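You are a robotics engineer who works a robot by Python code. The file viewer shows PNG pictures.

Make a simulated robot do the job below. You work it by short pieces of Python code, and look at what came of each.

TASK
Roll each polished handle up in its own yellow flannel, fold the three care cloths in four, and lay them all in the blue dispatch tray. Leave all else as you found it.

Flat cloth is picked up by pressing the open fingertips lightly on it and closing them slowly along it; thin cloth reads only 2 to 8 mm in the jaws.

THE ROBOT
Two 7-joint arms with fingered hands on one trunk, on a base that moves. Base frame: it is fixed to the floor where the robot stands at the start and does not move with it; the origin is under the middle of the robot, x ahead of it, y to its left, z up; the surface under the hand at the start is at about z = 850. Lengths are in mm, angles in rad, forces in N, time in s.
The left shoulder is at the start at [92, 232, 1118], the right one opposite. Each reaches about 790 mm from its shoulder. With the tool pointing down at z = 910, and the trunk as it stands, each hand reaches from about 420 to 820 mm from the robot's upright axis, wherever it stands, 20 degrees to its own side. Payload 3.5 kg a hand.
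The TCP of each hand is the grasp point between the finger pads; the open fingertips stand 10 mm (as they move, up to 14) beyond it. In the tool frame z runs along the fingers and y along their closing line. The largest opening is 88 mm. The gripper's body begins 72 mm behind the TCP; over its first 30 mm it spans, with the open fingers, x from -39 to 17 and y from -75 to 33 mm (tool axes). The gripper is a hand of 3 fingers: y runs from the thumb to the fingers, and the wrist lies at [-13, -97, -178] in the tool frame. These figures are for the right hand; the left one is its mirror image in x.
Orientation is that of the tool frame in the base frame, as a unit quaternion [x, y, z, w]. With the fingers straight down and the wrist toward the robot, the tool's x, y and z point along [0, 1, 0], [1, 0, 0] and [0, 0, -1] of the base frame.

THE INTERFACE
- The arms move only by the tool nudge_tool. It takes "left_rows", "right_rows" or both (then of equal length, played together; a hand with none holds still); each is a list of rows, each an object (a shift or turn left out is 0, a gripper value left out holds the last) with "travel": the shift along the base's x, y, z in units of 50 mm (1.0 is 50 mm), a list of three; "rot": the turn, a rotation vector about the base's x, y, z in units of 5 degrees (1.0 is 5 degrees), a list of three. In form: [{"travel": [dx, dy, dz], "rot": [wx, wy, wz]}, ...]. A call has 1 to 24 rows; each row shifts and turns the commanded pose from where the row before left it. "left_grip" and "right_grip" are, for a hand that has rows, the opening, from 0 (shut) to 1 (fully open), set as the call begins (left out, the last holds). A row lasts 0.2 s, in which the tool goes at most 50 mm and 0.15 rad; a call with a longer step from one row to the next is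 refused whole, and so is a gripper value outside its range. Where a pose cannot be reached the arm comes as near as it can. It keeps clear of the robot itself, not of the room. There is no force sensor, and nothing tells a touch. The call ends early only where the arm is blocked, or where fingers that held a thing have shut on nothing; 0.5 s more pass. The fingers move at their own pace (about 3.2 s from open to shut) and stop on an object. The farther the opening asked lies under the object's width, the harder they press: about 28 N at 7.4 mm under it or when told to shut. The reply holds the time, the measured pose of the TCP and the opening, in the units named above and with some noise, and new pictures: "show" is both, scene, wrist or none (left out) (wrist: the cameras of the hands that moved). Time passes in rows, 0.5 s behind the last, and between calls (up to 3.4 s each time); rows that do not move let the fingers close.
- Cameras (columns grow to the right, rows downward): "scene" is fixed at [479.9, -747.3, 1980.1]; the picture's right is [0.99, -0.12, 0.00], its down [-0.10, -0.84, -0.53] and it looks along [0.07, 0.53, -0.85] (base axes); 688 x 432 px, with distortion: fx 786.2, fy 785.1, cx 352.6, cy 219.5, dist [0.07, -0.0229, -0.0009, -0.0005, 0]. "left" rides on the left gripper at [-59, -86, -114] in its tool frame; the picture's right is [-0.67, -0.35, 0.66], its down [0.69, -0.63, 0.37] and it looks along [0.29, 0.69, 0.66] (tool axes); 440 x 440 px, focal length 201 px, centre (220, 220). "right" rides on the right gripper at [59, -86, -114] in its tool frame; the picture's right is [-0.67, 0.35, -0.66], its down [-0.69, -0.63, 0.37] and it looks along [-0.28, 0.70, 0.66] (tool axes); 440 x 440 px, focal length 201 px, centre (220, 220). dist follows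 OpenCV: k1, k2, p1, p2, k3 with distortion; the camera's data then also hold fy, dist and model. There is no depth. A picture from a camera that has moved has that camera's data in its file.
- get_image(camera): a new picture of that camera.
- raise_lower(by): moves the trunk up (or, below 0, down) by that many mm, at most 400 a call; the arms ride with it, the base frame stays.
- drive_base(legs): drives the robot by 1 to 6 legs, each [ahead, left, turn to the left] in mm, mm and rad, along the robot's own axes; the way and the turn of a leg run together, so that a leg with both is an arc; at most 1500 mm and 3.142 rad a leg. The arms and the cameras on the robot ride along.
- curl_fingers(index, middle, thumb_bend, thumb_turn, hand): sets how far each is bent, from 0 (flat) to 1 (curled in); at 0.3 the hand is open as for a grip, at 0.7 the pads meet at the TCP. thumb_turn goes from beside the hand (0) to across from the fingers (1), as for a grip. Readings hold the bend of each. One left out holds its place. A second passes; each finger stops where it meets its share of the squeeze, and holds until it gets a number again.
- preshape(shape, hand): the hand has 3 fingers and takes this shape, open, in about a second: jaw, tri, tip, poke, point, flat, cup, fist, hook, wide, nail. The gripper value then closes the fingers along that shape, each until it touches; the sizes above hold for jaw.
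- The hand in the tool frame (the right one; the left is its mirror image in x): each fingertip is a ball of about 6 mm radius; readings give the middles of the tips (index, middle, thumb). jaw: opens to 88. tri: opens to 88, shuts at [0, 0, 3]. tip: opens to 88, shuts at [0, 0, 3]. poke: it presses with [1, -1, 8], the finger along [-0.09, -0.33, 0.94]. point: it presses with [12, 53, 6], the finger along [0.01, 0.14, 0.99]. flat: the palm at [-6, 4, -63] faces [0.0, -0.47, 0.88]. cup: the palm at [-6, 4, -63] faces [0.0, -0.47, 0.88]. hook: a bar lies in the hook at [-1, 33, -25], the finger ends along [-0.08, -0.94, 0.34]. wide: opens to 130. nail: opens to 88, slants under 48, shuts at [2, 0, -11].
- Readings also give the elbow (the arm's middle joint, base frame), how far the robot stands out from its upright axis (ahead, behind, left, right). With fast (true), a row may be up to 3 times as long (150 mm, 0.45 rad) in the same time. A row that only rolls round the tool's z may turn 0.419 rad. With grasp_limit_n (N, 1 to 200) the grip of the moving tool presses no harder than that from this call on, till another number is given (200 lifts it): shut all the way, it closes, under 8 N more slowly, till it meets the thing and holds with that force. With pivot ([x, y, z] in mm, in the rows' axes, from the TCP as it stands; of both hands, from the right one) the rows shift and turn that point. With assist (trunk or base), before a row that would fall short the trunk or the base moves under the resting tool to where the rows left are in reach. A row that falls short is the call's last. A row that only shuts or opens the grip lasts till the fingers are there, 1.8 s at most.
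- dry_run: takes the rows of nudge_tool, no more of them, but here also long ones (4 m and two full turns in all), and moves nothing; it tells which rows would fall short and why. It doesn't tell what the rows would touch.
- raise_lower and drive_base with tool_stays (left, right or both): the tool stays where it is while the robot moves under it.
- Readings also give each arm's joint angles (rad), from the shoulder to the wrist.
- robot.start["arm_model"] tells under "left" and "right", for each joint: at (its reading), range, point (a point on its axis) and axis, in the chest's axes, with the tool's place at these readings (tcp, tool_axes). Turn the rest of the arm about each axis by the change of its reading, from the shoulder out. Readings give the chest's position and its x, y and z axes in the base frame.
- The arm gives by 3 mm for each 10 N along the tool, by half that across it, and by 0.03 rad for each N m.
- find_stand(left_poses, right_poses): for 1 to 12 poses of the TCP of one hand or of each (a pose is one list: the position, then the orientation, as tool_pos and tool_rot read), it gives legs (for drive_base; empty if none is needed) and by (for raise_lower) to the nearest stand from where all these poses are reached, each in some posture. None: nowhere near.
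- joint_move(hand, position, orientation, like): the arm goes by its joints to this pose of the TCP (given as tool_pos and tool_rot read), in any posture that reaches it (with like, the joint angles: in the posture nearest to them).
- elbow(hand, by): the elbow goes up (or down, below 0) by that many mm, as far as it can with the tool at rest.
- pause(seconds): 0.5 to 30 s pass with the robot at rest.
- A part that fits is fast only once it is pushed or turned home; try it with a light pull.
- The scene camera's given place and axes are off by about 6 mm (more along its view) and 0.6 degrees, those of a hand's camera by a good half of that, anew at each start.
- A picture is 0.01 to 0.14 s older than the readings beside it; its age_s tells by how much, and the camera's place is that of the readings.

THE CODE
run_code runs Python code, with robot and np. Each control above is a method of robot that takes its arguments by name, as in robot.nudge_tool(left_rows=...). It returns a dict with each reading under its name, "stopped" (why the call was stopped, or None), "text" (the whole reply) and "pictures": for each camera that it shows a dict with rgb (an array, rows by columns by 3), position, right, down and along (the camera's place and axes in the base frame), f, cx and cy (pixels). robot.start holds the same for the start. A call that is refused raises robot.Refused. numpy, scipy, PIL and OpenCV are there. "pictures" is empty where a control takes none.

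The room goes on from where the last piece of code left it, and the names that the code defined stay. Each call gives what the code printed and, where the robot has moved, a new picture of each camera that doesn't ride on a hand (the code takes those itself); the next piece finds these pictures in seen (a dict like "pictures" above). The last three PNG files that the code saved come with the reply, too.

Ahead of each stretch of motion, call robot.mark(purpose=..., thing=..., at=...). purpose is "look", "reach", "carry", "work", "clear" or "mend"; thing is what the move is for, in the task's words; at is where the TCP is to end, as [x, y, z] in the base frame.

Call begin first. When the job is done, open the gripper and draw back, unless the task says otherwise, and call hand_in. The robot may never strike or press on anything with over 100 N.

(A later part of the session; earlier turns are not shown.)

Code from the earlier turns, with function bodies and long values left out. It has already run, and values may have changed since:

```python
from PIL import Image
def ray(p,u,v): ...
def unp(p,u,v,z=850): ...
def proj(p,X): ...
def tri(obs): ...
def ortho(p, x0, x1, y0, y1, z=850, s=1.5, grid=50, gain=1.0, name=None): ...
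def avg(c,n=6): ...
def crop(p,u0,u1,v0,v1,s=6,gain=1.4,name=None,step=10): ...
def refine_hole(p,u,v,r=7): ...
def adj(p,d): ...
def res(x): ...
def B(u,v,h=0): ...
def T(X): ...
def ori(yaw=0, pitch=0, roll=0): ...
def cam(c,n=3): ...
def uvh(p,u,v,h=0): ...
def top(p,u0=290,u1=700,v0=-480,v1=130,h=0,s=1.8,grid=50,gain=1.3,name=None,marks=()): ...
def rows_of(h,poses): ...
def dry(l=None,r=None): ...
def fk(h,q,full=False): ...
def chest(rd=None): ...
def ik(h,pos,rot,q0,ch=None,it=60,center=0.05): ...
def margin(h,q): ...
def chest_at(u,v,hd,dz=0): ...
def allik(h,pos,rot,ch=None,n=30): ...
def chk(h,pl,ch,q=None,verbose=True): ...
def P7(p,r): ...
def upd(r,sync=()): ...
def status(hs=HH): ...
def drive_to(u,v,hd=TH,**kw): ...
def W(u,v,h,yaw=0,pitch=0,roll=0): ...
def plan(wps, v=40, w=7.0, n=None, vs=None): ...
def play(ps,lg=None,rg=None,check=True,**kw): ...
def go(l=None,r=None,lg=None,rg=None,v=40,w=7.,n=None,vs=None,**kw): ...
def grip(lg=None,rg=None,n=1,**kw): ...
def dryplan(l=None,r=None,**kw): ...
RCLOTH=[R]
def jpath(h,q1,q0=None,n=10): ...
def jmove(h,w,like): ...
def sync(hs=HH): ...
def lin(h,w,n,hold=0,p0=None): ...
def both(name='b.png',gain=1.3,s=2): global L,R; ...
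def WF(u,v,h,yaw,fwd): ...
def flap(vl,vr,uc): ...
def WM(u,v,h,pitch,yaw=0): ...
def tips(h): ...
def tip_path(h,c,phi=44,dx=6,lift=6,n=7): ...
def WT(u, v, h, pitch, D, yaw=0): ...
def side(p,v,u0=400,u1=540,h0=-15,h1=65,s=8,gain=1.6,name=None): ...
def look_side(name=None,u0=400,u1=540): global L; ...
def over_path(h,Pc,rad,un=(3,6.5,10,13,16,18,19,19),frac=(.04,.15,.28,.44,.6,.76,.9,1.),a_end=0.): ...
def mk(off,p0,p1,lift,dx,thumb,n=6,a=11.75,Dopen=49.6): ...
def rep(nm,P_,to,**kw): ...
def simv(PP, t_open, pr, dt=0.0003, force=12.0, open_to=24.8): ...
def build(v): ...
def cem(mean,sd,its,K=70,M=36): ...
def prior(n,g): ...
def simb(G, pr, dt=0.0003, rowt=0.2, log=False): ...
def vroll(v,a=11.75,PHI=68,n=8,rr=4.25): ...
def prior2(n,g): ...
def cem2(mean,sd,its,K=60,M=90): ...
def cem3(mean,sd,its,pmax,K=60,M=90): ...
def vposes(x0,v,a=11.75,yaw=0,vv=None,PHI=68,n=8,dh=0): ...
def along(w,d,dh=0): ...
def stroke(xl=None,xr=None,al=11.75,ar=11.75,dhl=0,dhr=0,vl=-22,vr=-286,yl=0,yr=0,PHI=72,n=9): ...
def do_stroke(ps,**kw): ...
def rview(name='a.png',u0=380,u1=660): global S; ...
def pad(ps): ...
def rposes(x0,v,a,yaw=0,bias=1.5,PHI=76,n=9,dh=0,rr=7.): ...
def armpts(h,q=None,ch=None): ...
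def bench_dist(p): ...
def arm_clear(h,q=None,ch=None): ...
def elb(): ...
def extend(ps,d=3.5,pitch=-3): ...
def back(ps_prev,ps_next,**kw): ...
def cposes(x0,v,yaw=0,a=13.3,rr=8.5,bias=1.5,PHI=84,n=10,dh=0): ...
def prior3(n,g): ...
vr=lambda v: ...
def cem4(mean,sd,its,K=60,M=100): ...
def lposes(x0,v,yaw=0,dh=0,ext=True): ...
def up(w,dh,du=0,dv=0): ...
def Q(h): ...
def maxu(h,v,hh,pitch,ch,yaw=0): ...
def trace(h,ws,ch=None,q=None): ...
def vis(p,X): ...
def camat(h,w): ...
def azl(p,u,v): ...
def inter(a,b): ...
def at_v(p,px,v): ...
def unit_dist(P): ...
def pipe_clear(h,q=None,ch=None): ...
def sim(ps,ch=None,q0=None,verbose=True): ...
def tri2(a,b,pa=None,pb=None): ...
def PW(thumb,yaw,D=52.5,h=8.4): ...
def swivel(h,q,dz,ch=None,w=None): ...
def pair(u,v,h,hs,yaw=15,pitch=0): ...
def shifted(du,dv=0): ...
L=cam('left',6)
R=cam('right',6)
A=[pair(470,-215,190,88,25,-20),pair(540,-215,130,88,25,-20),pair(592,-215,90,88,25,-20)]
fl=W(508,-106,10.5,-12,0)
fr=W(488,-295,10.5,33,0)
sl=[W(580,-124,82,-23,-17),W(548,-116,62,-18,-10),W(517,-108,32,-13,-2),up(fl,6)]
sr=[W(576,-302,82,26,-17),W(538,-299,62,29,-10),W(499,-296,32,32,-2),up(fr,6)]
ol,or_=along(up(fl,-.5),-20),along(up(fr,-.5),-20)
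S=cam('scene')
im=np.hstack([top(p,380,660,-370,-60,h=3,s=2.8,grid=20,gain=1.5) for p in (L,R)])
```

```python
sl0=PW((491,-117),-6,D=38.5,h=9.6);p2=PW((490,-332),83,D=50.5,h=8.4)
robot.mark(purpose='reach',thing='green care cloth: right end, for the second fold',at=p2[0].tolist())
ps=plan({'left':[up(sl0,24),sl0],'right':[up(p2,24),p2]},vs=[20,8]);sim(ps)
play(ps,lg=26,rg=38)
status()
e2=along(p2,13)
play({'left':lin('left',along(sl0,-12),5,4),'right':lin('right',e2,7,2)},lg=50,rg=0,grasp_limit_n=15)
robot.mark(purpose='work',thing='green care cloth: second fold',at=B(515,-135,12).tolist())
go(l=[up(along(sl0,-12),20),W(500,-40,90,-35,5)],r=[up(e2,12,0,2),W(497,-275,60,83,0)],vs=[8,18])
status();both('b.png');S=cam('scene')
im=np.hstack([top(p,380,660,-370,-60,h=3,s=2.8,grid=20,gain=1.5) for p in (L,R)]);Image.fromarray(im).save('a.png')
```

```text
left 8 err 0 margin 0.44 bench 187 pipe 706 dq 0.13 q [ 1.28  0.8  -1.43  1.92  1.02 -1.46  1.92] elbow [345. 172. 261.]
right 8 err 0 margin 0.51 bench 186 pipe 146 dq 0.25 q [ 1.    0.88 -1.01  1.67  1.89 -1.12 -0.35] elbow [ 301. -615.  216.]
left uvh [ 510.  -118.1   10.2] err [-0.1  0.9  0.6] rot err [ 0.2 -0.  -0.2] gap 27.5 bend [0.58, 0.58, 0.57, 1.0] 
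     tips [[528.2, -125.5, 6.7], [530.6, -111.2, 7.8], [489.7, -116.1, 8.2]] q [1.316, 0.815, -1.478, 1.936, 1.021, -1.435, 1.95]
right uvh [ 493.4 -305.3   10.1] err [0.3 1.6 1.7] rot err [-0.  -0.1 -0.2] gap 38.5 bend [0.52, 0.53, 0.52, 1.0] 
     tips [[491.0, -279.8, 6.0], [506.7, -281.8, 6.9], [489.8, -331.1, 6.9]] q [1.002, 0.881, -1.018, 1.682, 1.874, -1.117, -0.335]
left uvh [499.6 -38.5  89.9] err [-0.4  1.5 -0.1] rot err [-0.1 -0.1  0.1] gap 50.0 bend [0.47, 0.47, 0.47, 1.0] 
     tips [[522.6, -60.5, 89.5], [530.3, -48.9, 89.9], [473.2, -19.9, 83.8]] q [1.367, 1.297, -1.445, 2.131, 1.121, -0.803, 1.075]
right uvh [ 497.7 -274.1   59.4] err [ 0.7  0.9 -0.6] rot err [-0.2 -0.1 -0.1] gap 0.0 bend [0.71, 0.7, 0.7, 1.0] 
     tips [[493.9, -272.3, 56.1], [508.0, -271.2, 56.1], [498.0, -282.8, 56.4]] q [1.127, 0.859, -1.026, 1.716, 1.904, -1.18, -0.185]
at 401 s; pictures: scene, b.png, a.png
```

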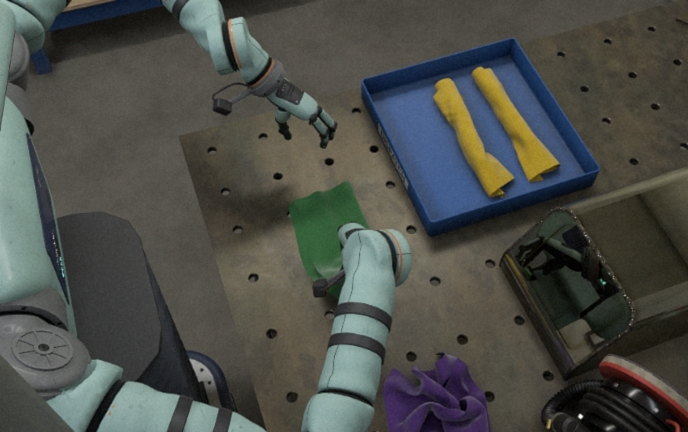

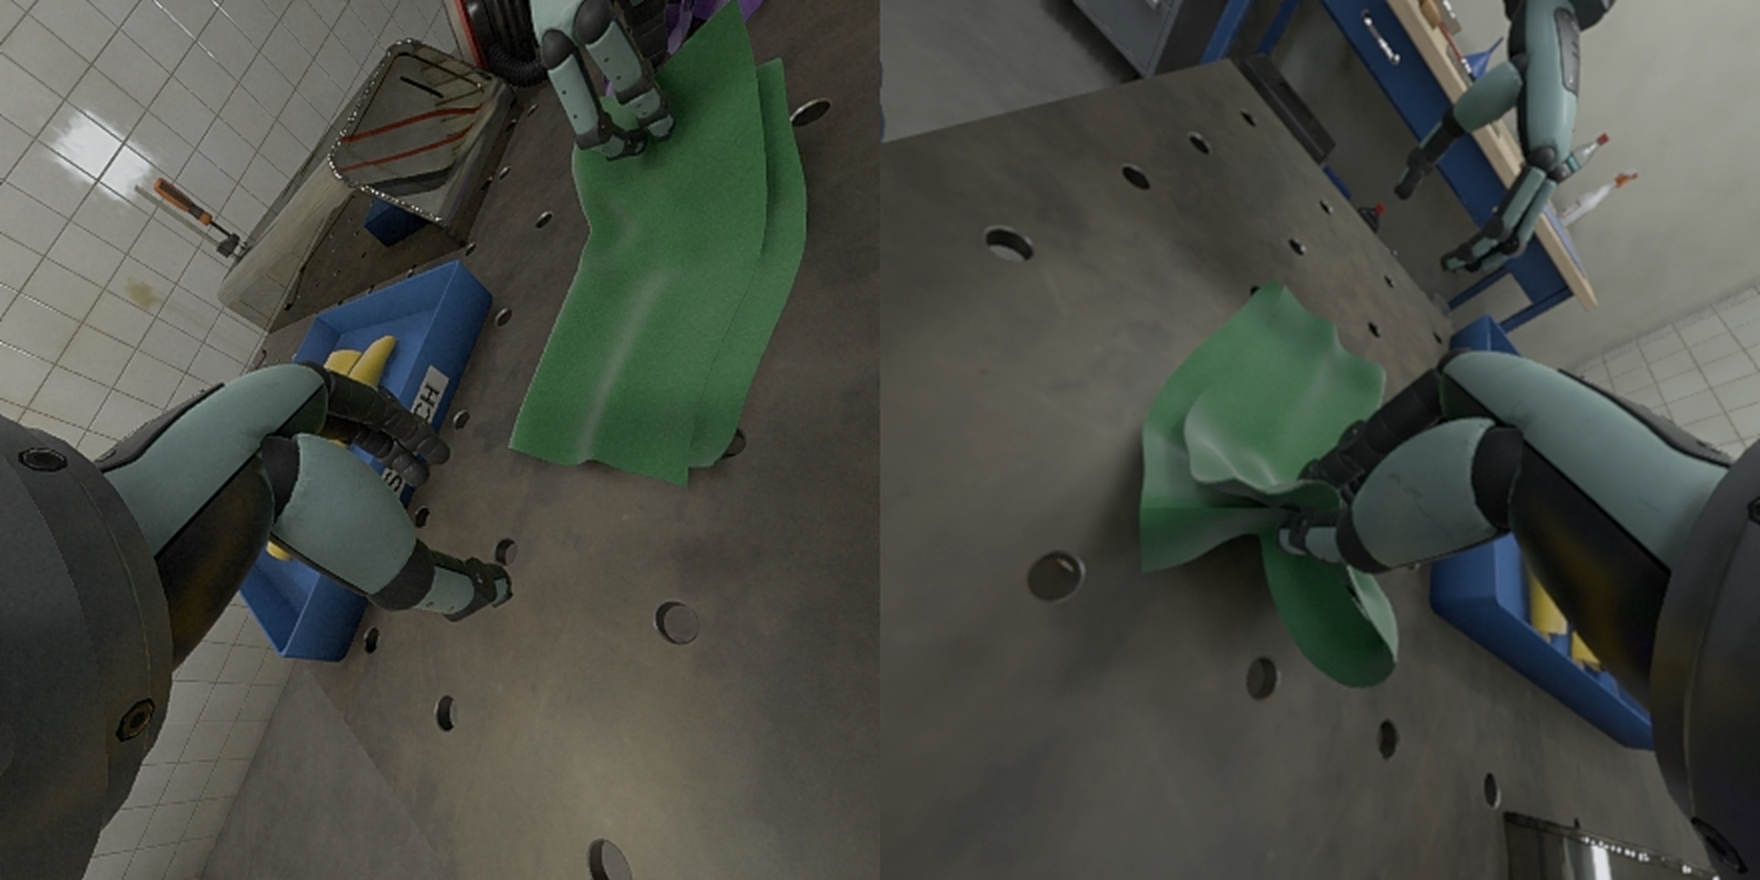

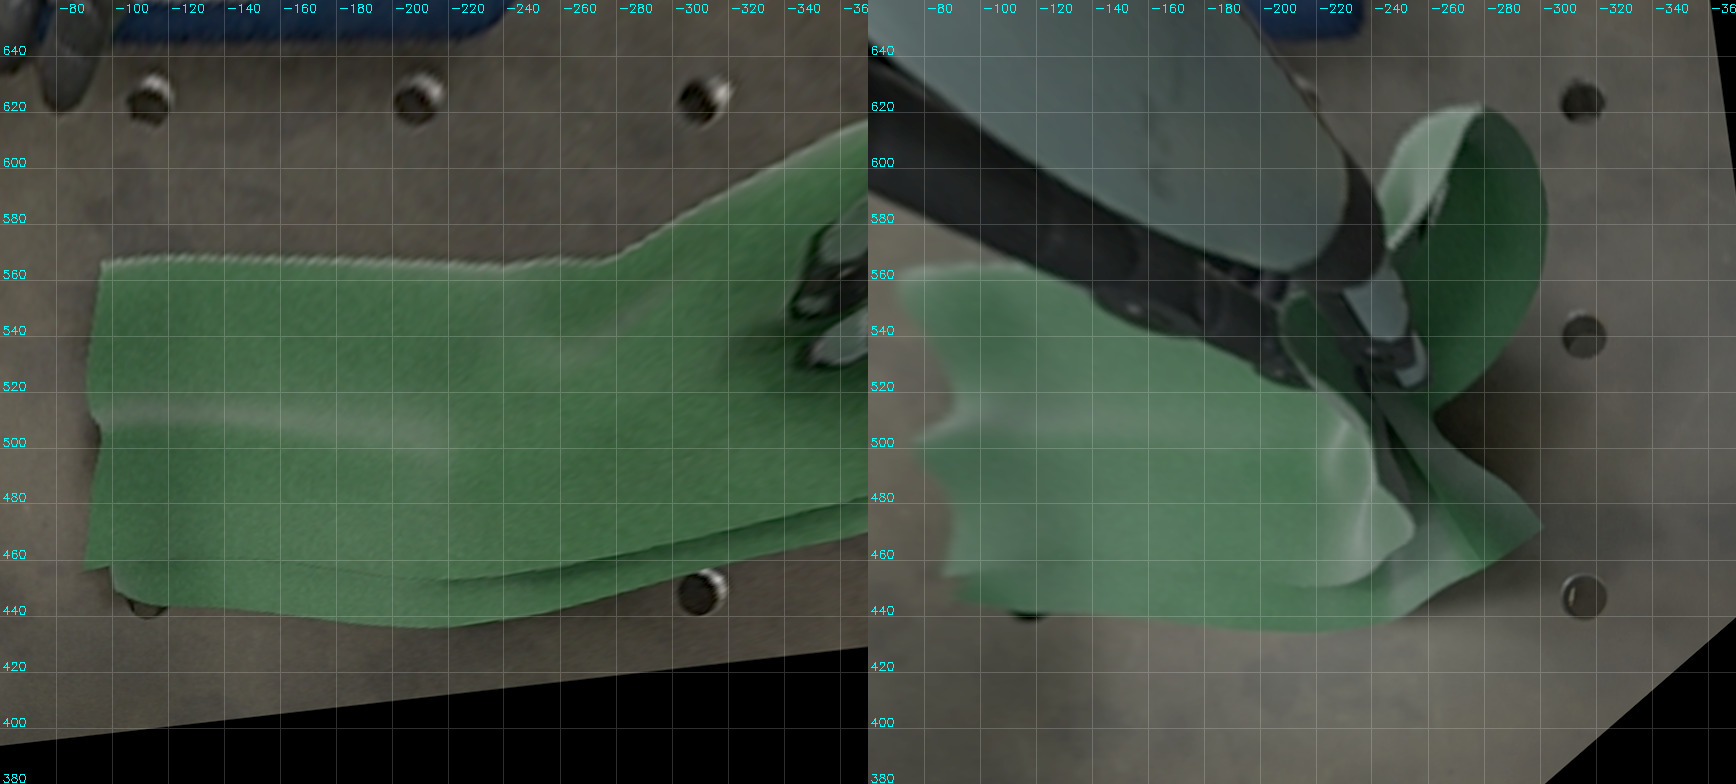

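```python
sr=[W(500,-232,76,86,0),W(504,-185,62,88,0),W(506,-152,26,90,0)]
go(r=sr,vs=[14,14,12])
status();both('b.png');S=cam('scene')
im=np.hstack([top(p,400,620,-310,-30,h=3,s=3,grid=20,gain=1.5) for p in (L,R)]);Image.fromarray(im).save('a.png')
```

```text
left uvh [499.5 -38.4  89.3] err [-0.5  1.6 -0.7] rot err [-0.1 -0.1  0.1] gap 50.0 bend [0.47, 0.47, 0.47, 1.0] 
     tips [[522.6, -60.4, 88.9], [530.2, -48.8, 89.3], [473.1, -19.8, 83.2]] q [1.365, 1.295, -1.445, 2.131, 1.119, -0.805, 1.079]
right uvh [ 506.7 -150.4   25. ] err [ 0.7  1.6 -1. ] rot err [-0.1  0.  -0.4] gap 0.0 bend [0.71, 0.7, 0.7, 1.0] 
     tips [[502.7, -149.1, 21.7], [516.5, -146.4, 21.7], [507.9, -159.0, 22.0]] q [1.225, 0.469, -1.103, 1.384, 1.834, -1.171, -0.255]
at 404 s; pictures: scene, b.png, a.png
```

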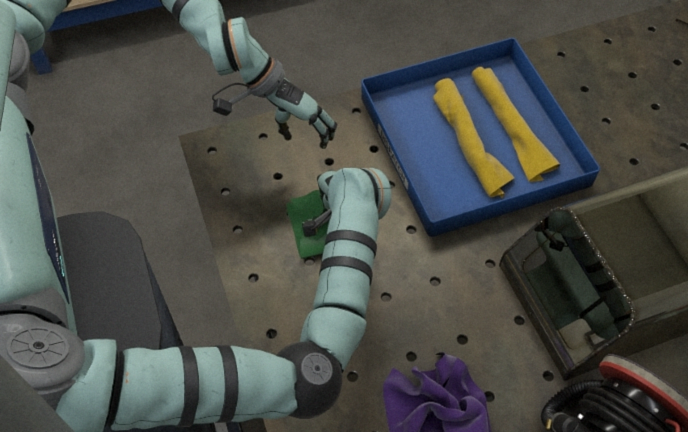

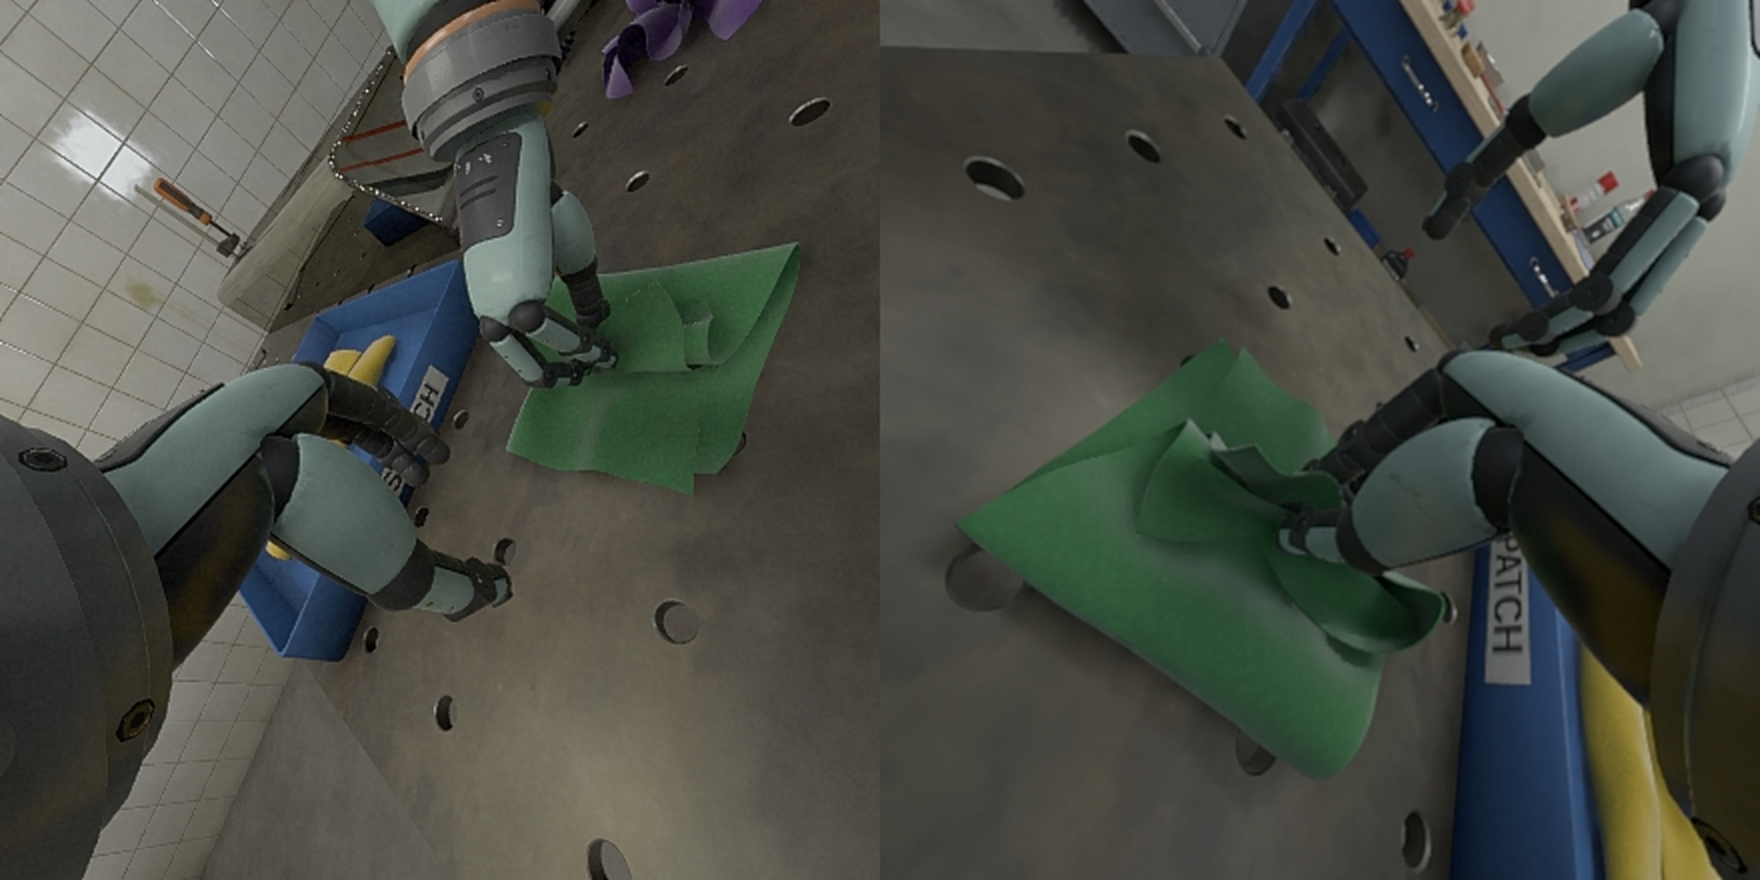

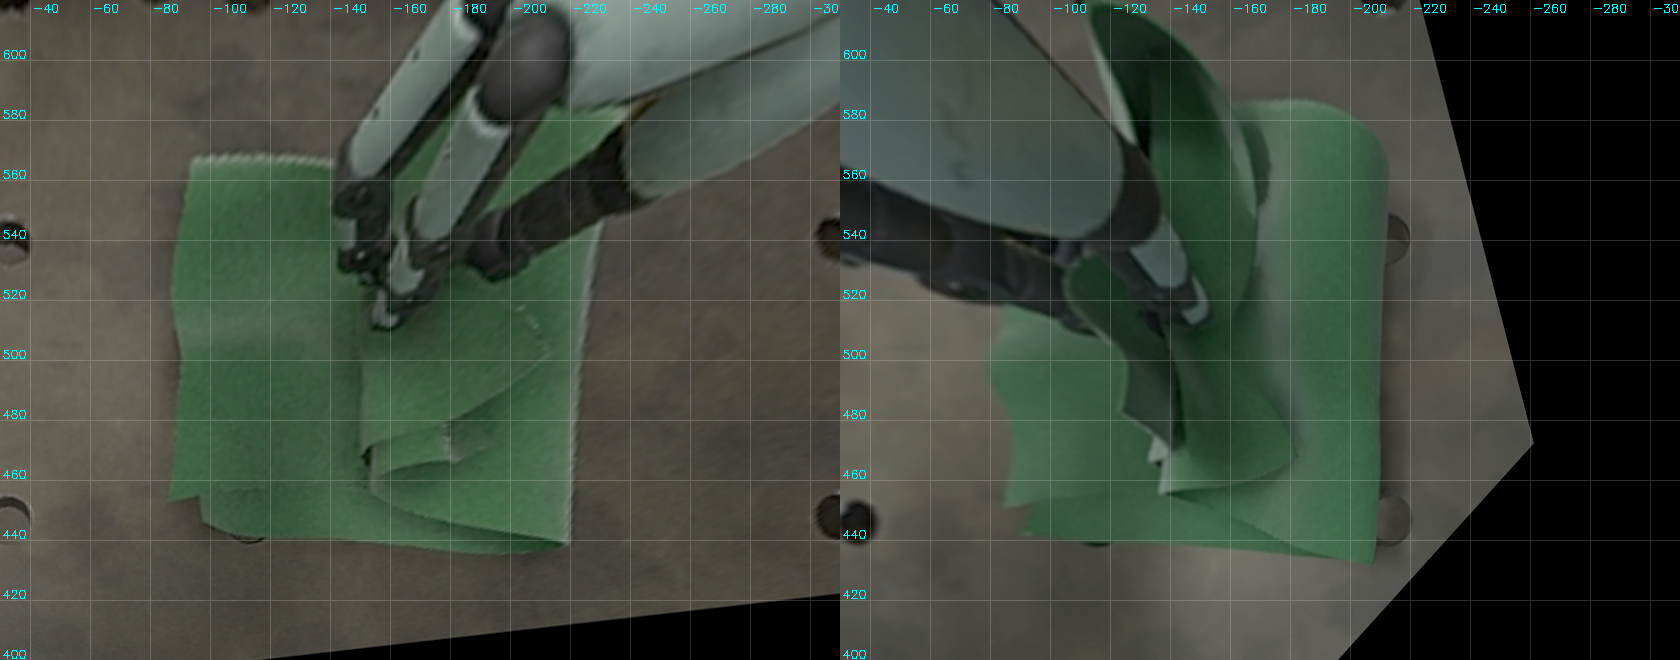

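```python
def WTH(u,v,h,yaw,pitch,D):
    r=ori(yaw,pitch);return (B(u,v,h)-r.apply([0,-D/2,2.5]),r)
a=WTH(507,-157,15,90,20,52)
psr=lin('right',a,7)
psl=lin('left',W(510,50,125,-55,10),7)
play({'left':psl,'right':psr},rg=40)
go(r=[WTH(507,-125,14,90,24,52),WTH(507,-104,15,90,24,52),WTH(507,-100,60,90,20,52),W(490,-200,130,80,8)],vs=[10,10,18,30])
status();both('b.png');S=cam('scene')
im=np.hstack([top(p,400,620,-310,-30,h=5,s=3,grid=20,gain=1.5) for p in (L,R)]);Image.fromarray(im).save('a.png')
```

```text
left uvh [509.7  50.6 124.6] err [-0.3  0.6 -0.4] rot err [0.1 0.1 0. ] gap 50.0 bend [0.47, 0.47, 0.47, 1.0] 
     tips [[523.8, 22.2, 126.8], [534.9, 30.5, 127.2], [491.7, 76.7, 115.8]] q [1.292, 1.538, -1.367, 1.918, 2.231, -0.597, -0.45]
right uvh [ 490.7 -198.9  129.6] err [ 0.7  1.1 -0.4] rot err [ 0.1 -0.1 -0.2] gap 39.5 bend [0.52, 0.52, 0.52, 1.0] 
     tips [[490.2, -172.2, 128.7], [504.1, -175.5, 129.4], [486.3, -224.8, 122.2]] q [1.244, 0.785, -1.0, 1.782, 1.84, -1.093, 0.033]
at 410 s; pictures: scene, b.png, a.png
```

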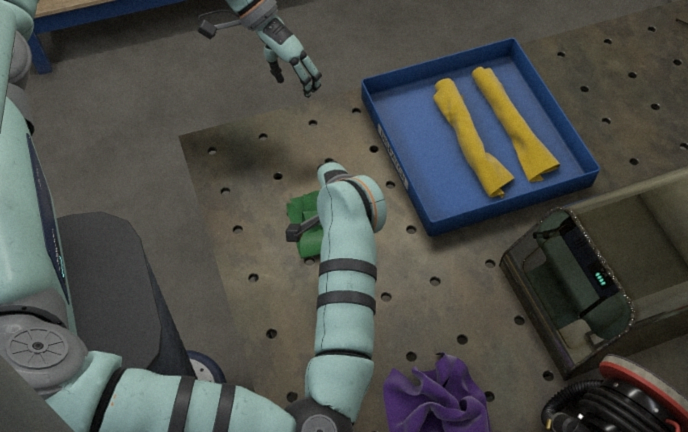

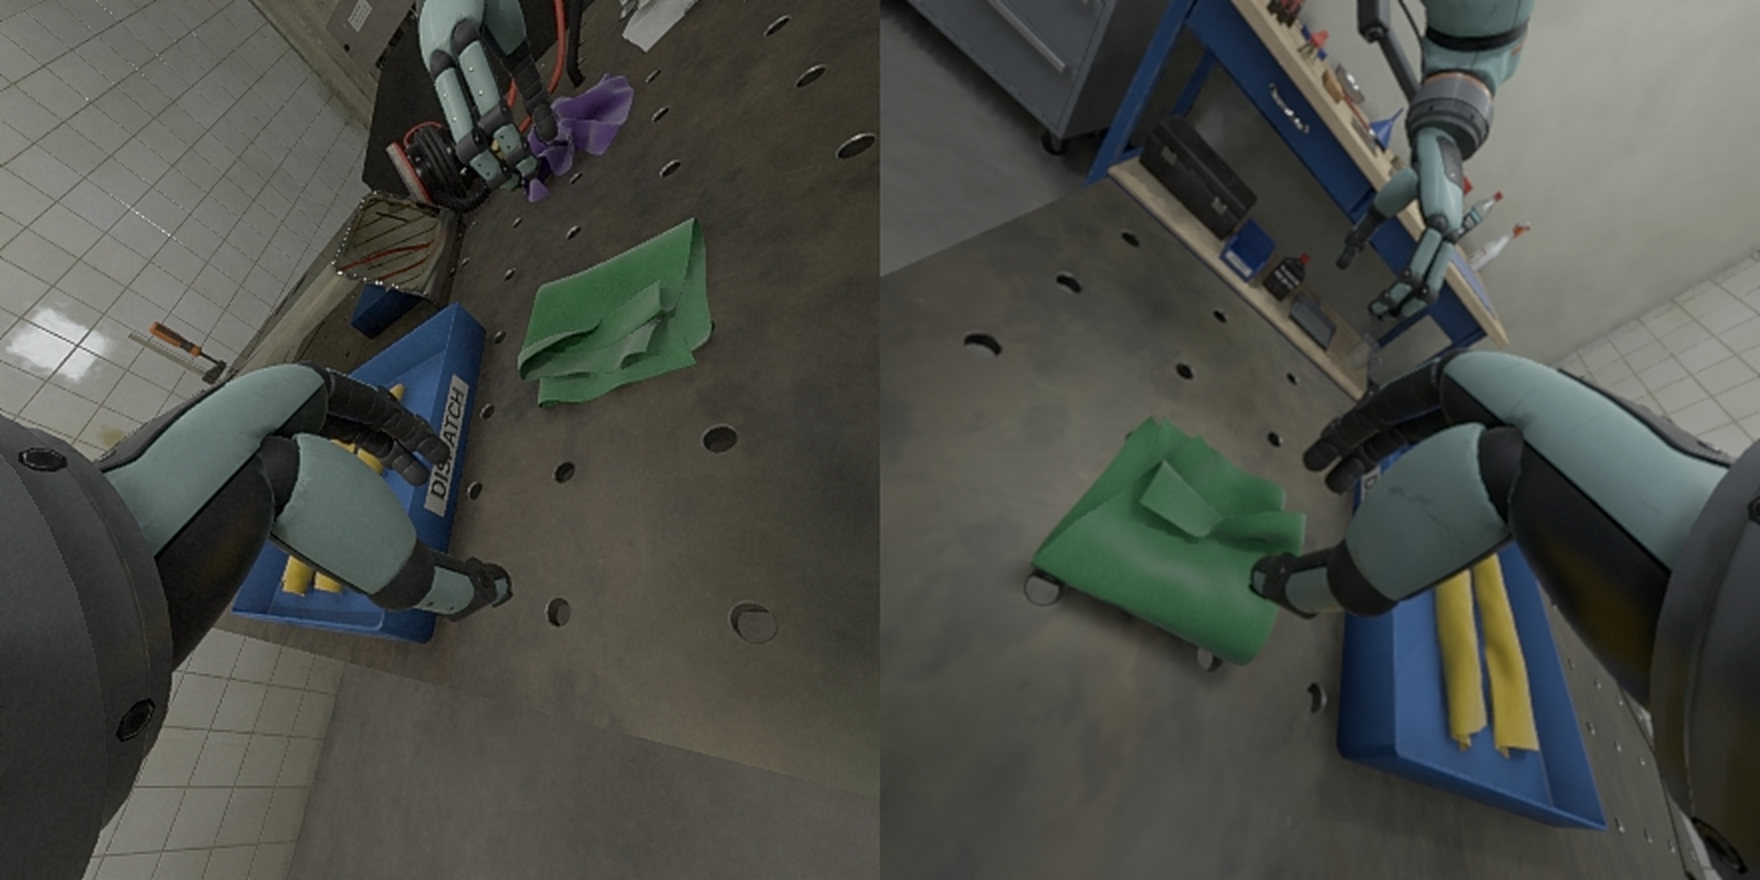

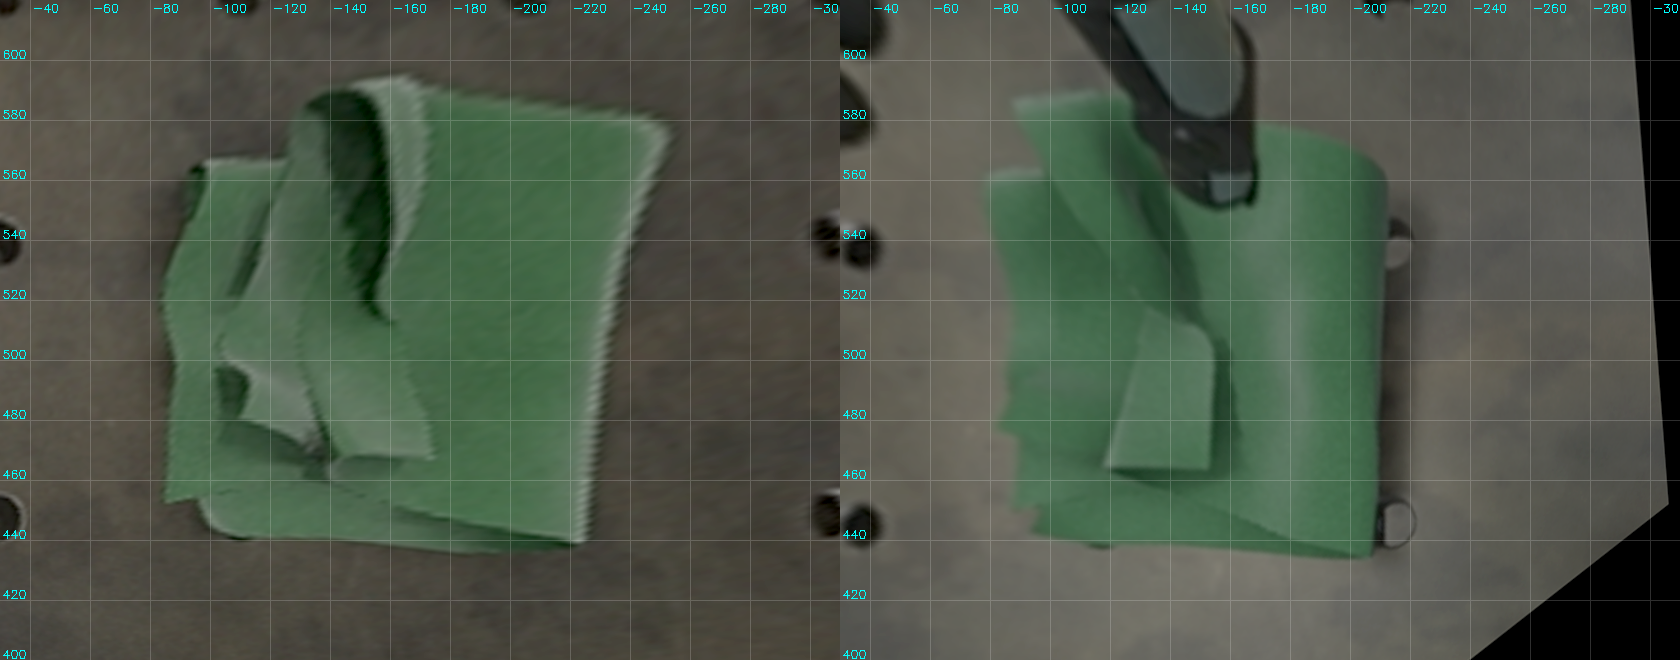

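```python
L=cam('left',6);R=cam('right',6)
im=np.hstack([crop(L,250,365,100,215,s=7,gain=1.6),crop(R,70,220,195,345,s=5.37,gain=1.6)[:805]]);Image.fromarray(im).save('a.png')
print('flap corner',tri2((329,141),(130.5,249)),'fold-near end',tri2((330,155),(141.5,230.5)),'spine near',tri2((347,109.5),(76,281)))
```

```text
flap corner (array([ 463.1, -156.7,   16.2]), 1.2) fold-near end (array([ 463.5, -127.9,   17.1]), 1.2) spine near (array([ 436.2, -209.1,   12.4]), 1.3)
at 410 s; pictures: a.png
```

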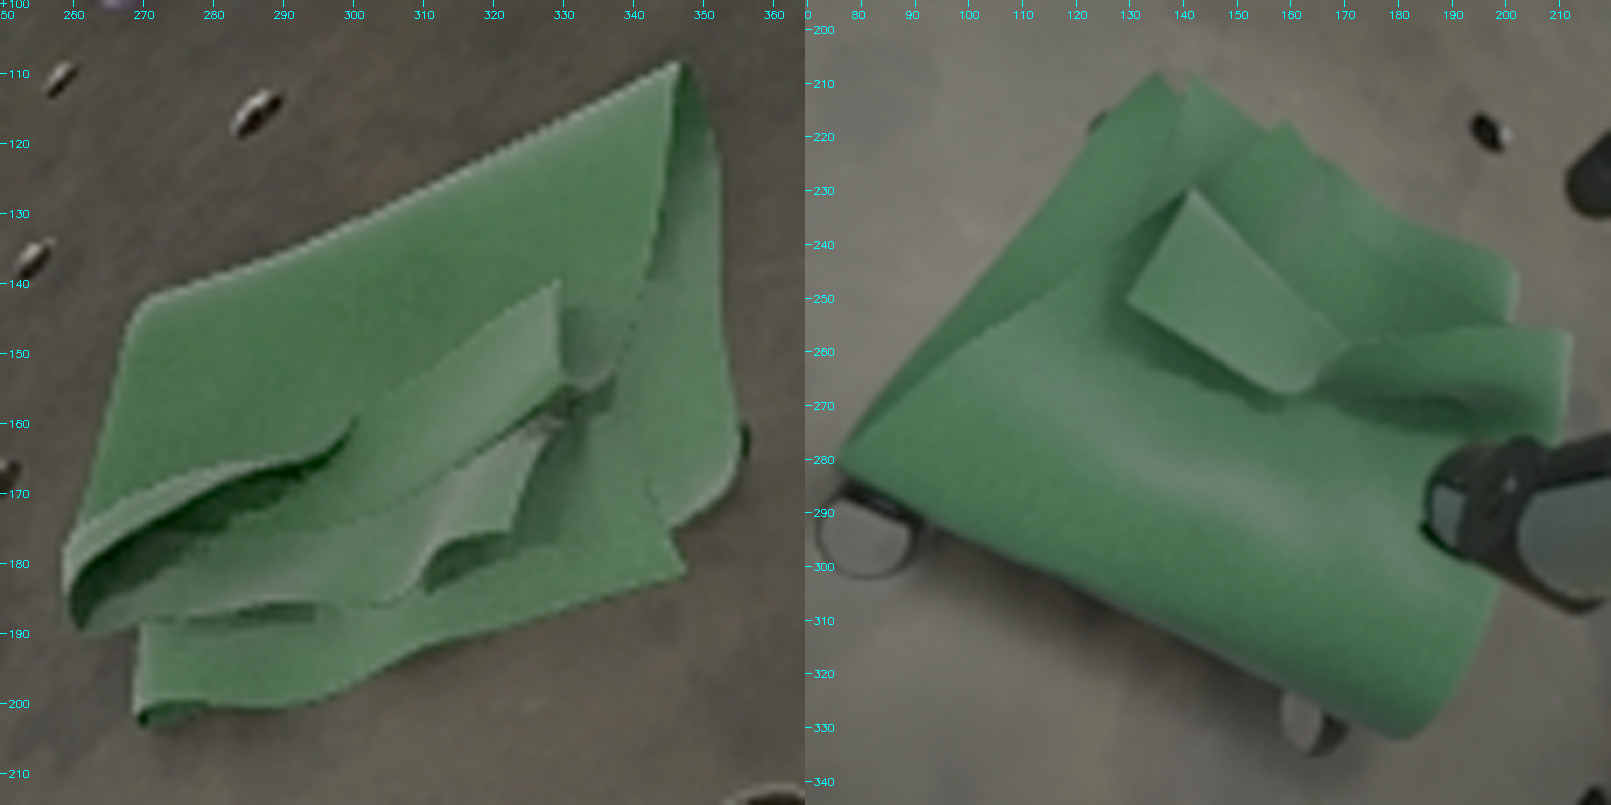

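```python
def WFI(u,v,h,yaw,pitch,D):
    r=ori(yaw,pitch);return (B(u,v,h)-r.apply([0,D/2,2.5]),r)
robot.mark(purpose='work',thing='green care cloth: smooth the top layer',at=WFI(487,-100,10,-90,-20,52)[0].tolist())
ps=plan({'left':[W(500,-40,110,-75,-5),WFI(485,-178,55,-90,-20,52)],'right':[W(480,-400,150,62,3),W(470,-570,125,38,0)]},v=35);sim(ps)
play(ps,lg=40,rg=40)
go(l=[WFI(485,-178,12,-90,-20,52),WFI(485,-140,10.8,-90,-20,52),WFI(485,-102,10.5,-90,-20,52),WFI(487,-100,35,-90,-15,52),W(500,-150,75,-90,0)],vs=[12,9,9,12,20])
status();elb();both('b.png');S=cam('scene')
im=np.hstack([top(p,400,620,-310,-30,h=5,s=3,grid=20,gain=1.5) for p in (L,S)]);Image.fromarray(im).save('a.png')
RCLOTH.append(R)
```

```text
left 12 err 0 margin 0.61 bench 267 pipe 675 dq 0.10 q [ 1.59  0.72 -1.51  1.62  2.05 -1.22 -0.07] elbow [374. 125. 337.]
right 12 err 0 margin 0.51 bench 266 pipe 85 dq 0.10 q [ 0.7   1.73 -0.76  1.92  2.1  -0.82 -0.13] elbow [ 137. -731.  370.]
left uvh [ 499.4 -148.4   74.5] err [-0.6  1.6 -0.5] rot err [0.1 0.1 0.2] gap 40.2 bend [0.52, 0.52, 0.51, 1.0] 
     tips [[494.7, -173.7, 71.6], [509.2, -173.6, 71.1], [498.8, -121.2, 72.7]] q [1.471, 0.894, -1.443, 1.655, 2.201, -0.925, -0.468]
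right uvh [ 470.7 -569.2  124.1] err [ 0.7  0.8 -0.9] rot err [-0.1  0.2  0. ] gap 39.5 bend [0.52, 0.52, 0.52, 1.0] 
     tips [[487.8, -549.2, 119.4], [496.0, -560.9, 120.2], [449.5, -586.1, 120.6]] q [0.731, 1.74, -0.789, 1.943, 2.086, -0.812, -0.11]
elbows [array([350., 178., 324.]), array([ 137., -733.,  372.])] [255, 305]
at 418 s; pictures: scene, b.png, a.png
```

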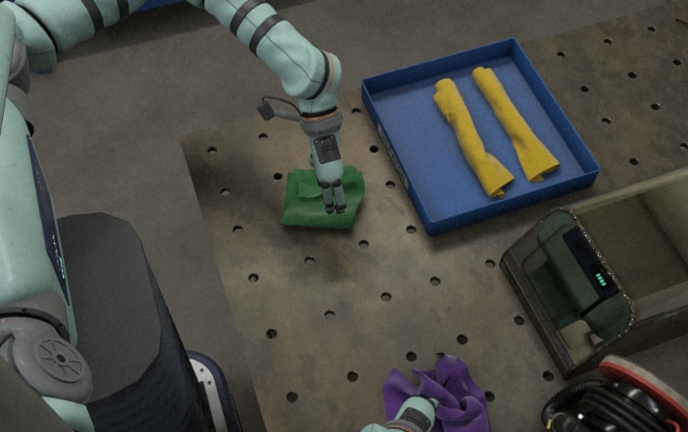

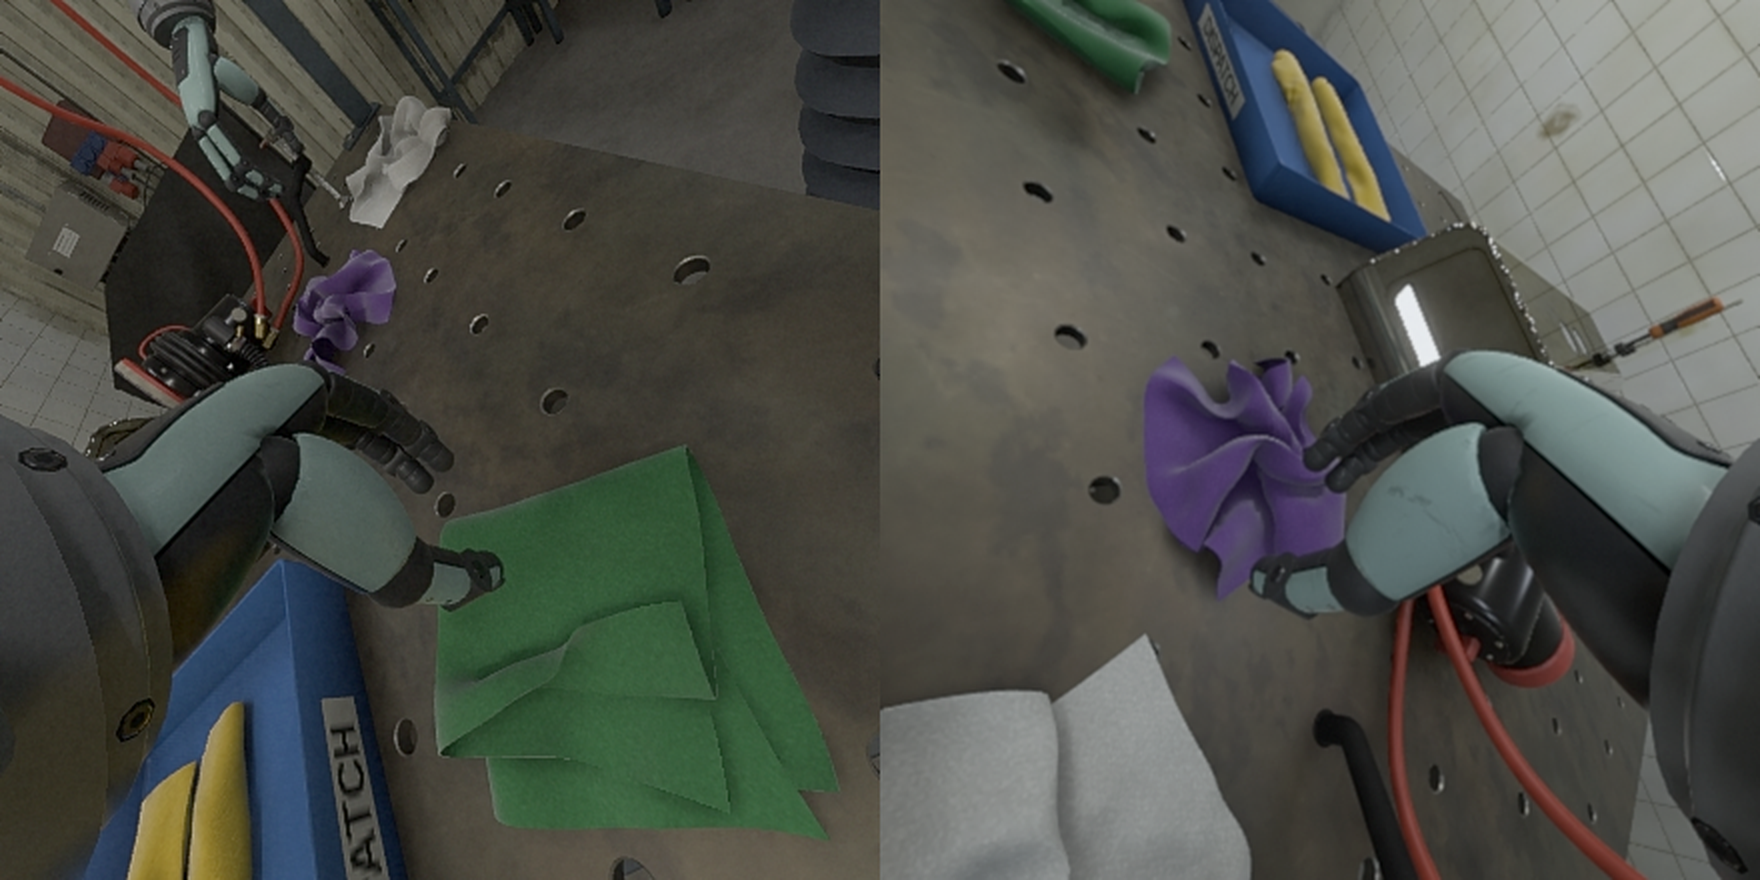

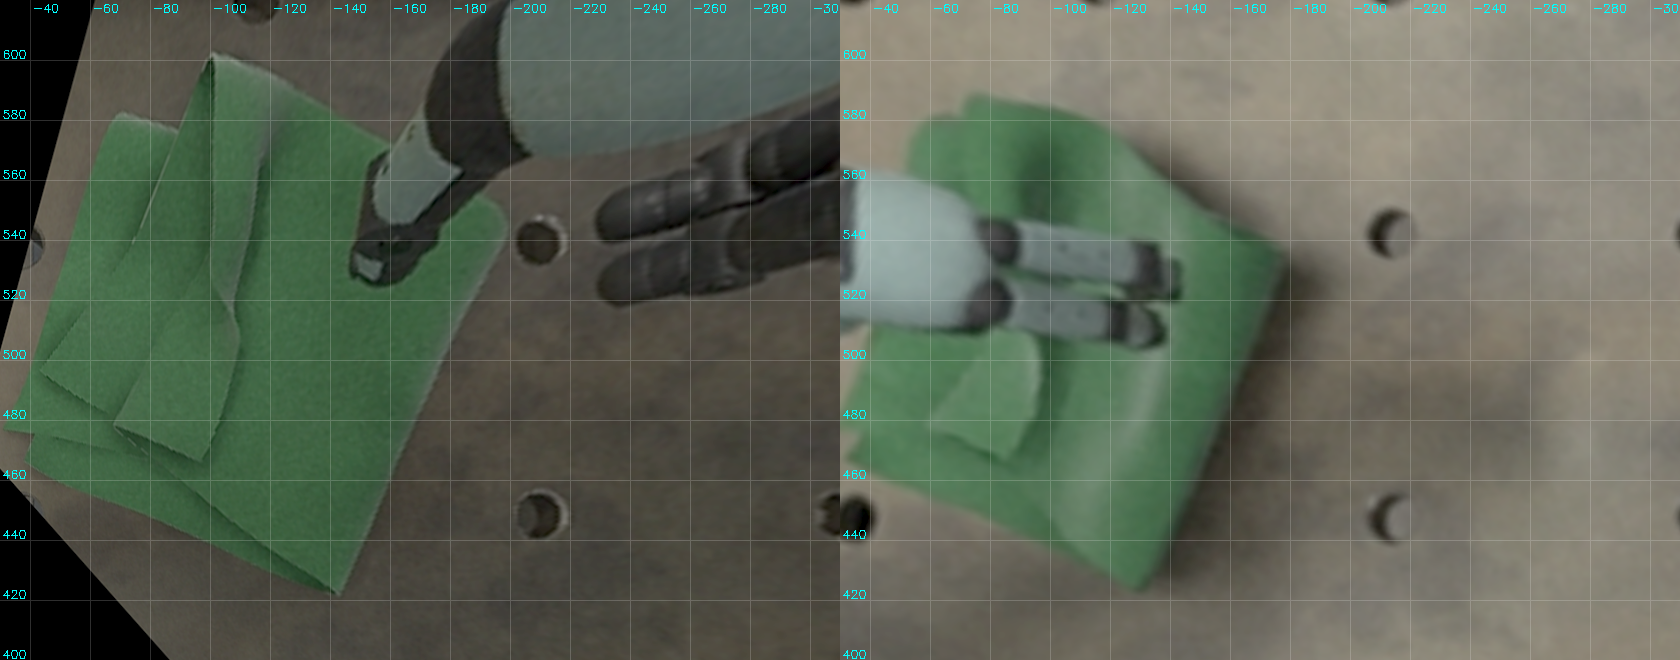

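```python
def PF(fing,yaw,D,h,pitch=0):
    c,s=np.cos(np.radians(yaw)),np.sin(np.radians(yaw));return W(fing[0]-c*D/2,fing[1]-s*D/2,h,yaw,pitch)
a=PF((465,-133),-112,30,10.4,-1);b=PF((465,-133),-112,90,10.4,-1)
ps=plan({'left':[up(a,26),a]},vs=[16,8]);sim(ps)
play(ps,lg=17)
status()
play({'left':lin('left',b,11,1)},lg=78)
status()
c=PF((483,-152),-112,54,40)
go(l=[up(b,16),c],vs=[10,12])
both('b.png');S=cam('scene')
im=np.hstack([top(p,400,620,-260,20,h=5,s=3,grid=20,gain=1.5) for p in (L,S)]);Image.fromarray(im).save('a.png')
```

```text
left 8 err 0 margin 0.51 bench 190 pipe 735 dq 0.12 q [ 1.24  0.82 -1.29  1.54  2.29 -1.24 -0.85] elbow [340. 178. 257.]
left uvh [ 469.7 -117.6   11.6] err [-0.9  1.5  1.2] rot err [-0.2  0.3  0.1] gap 15.6 bend [0.63, 0.63, 0.63, 1.0] 
     tips [[459.7, -128.3, 8.5], [474.0, -134.6, 7.9], [475.2, -103.7, 9.0]] q [1.292, 0.846, -1.374, 1.56, 2.337, -1.173, -0.895]
right uvh [ 470.3 -569.4  124.1] err [ 0.3  0.6 -0.9] rot err [-0.1  0.2  0. ] gap 39.5 bend [0.52, 0.52, 0.52, 1.0] 
     tips [[487.4, -549.4, 119.4], [495.6, -561.0, 120.2], [449.1, -586.2, 120.6]] q [0.731, 1.738, -0.791, 1.943, 2.086, -0.813, -0.11]
left uvh [481.  -90.6  11.2] err [-0.9  0.7  0.8] rot err [-0.5  0.3  0.1] gap 77.2 bend [0.34, 0.35, 0.35, 0.98] 
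     tips [[458.5, -130.5, 8.3], [472.5, -135.8, 7.4], [498.2, -48.2, 9.4]] q [1.283, 0.888, -1.372, 1.518, 2.407, -1.215, -0.976]
right uvh [ 470.4 -569.4  124.1] err [ 0.4  0.6 -0.9] rot err [-0.1  0.2  0. ] gap 39.5 bend [0.52, 0.52, 0.52, 1.0] 
     tips [[487.5, -549.4, 119.4], [495.7, -561.0, 120.2], [449.2, -586.2, 120.6]] q [0.731, 1.74, -0.789, 1.943, 2.087, -0.813, -0.11]
at 424 s; pictures: scene, b.png, a.png
```

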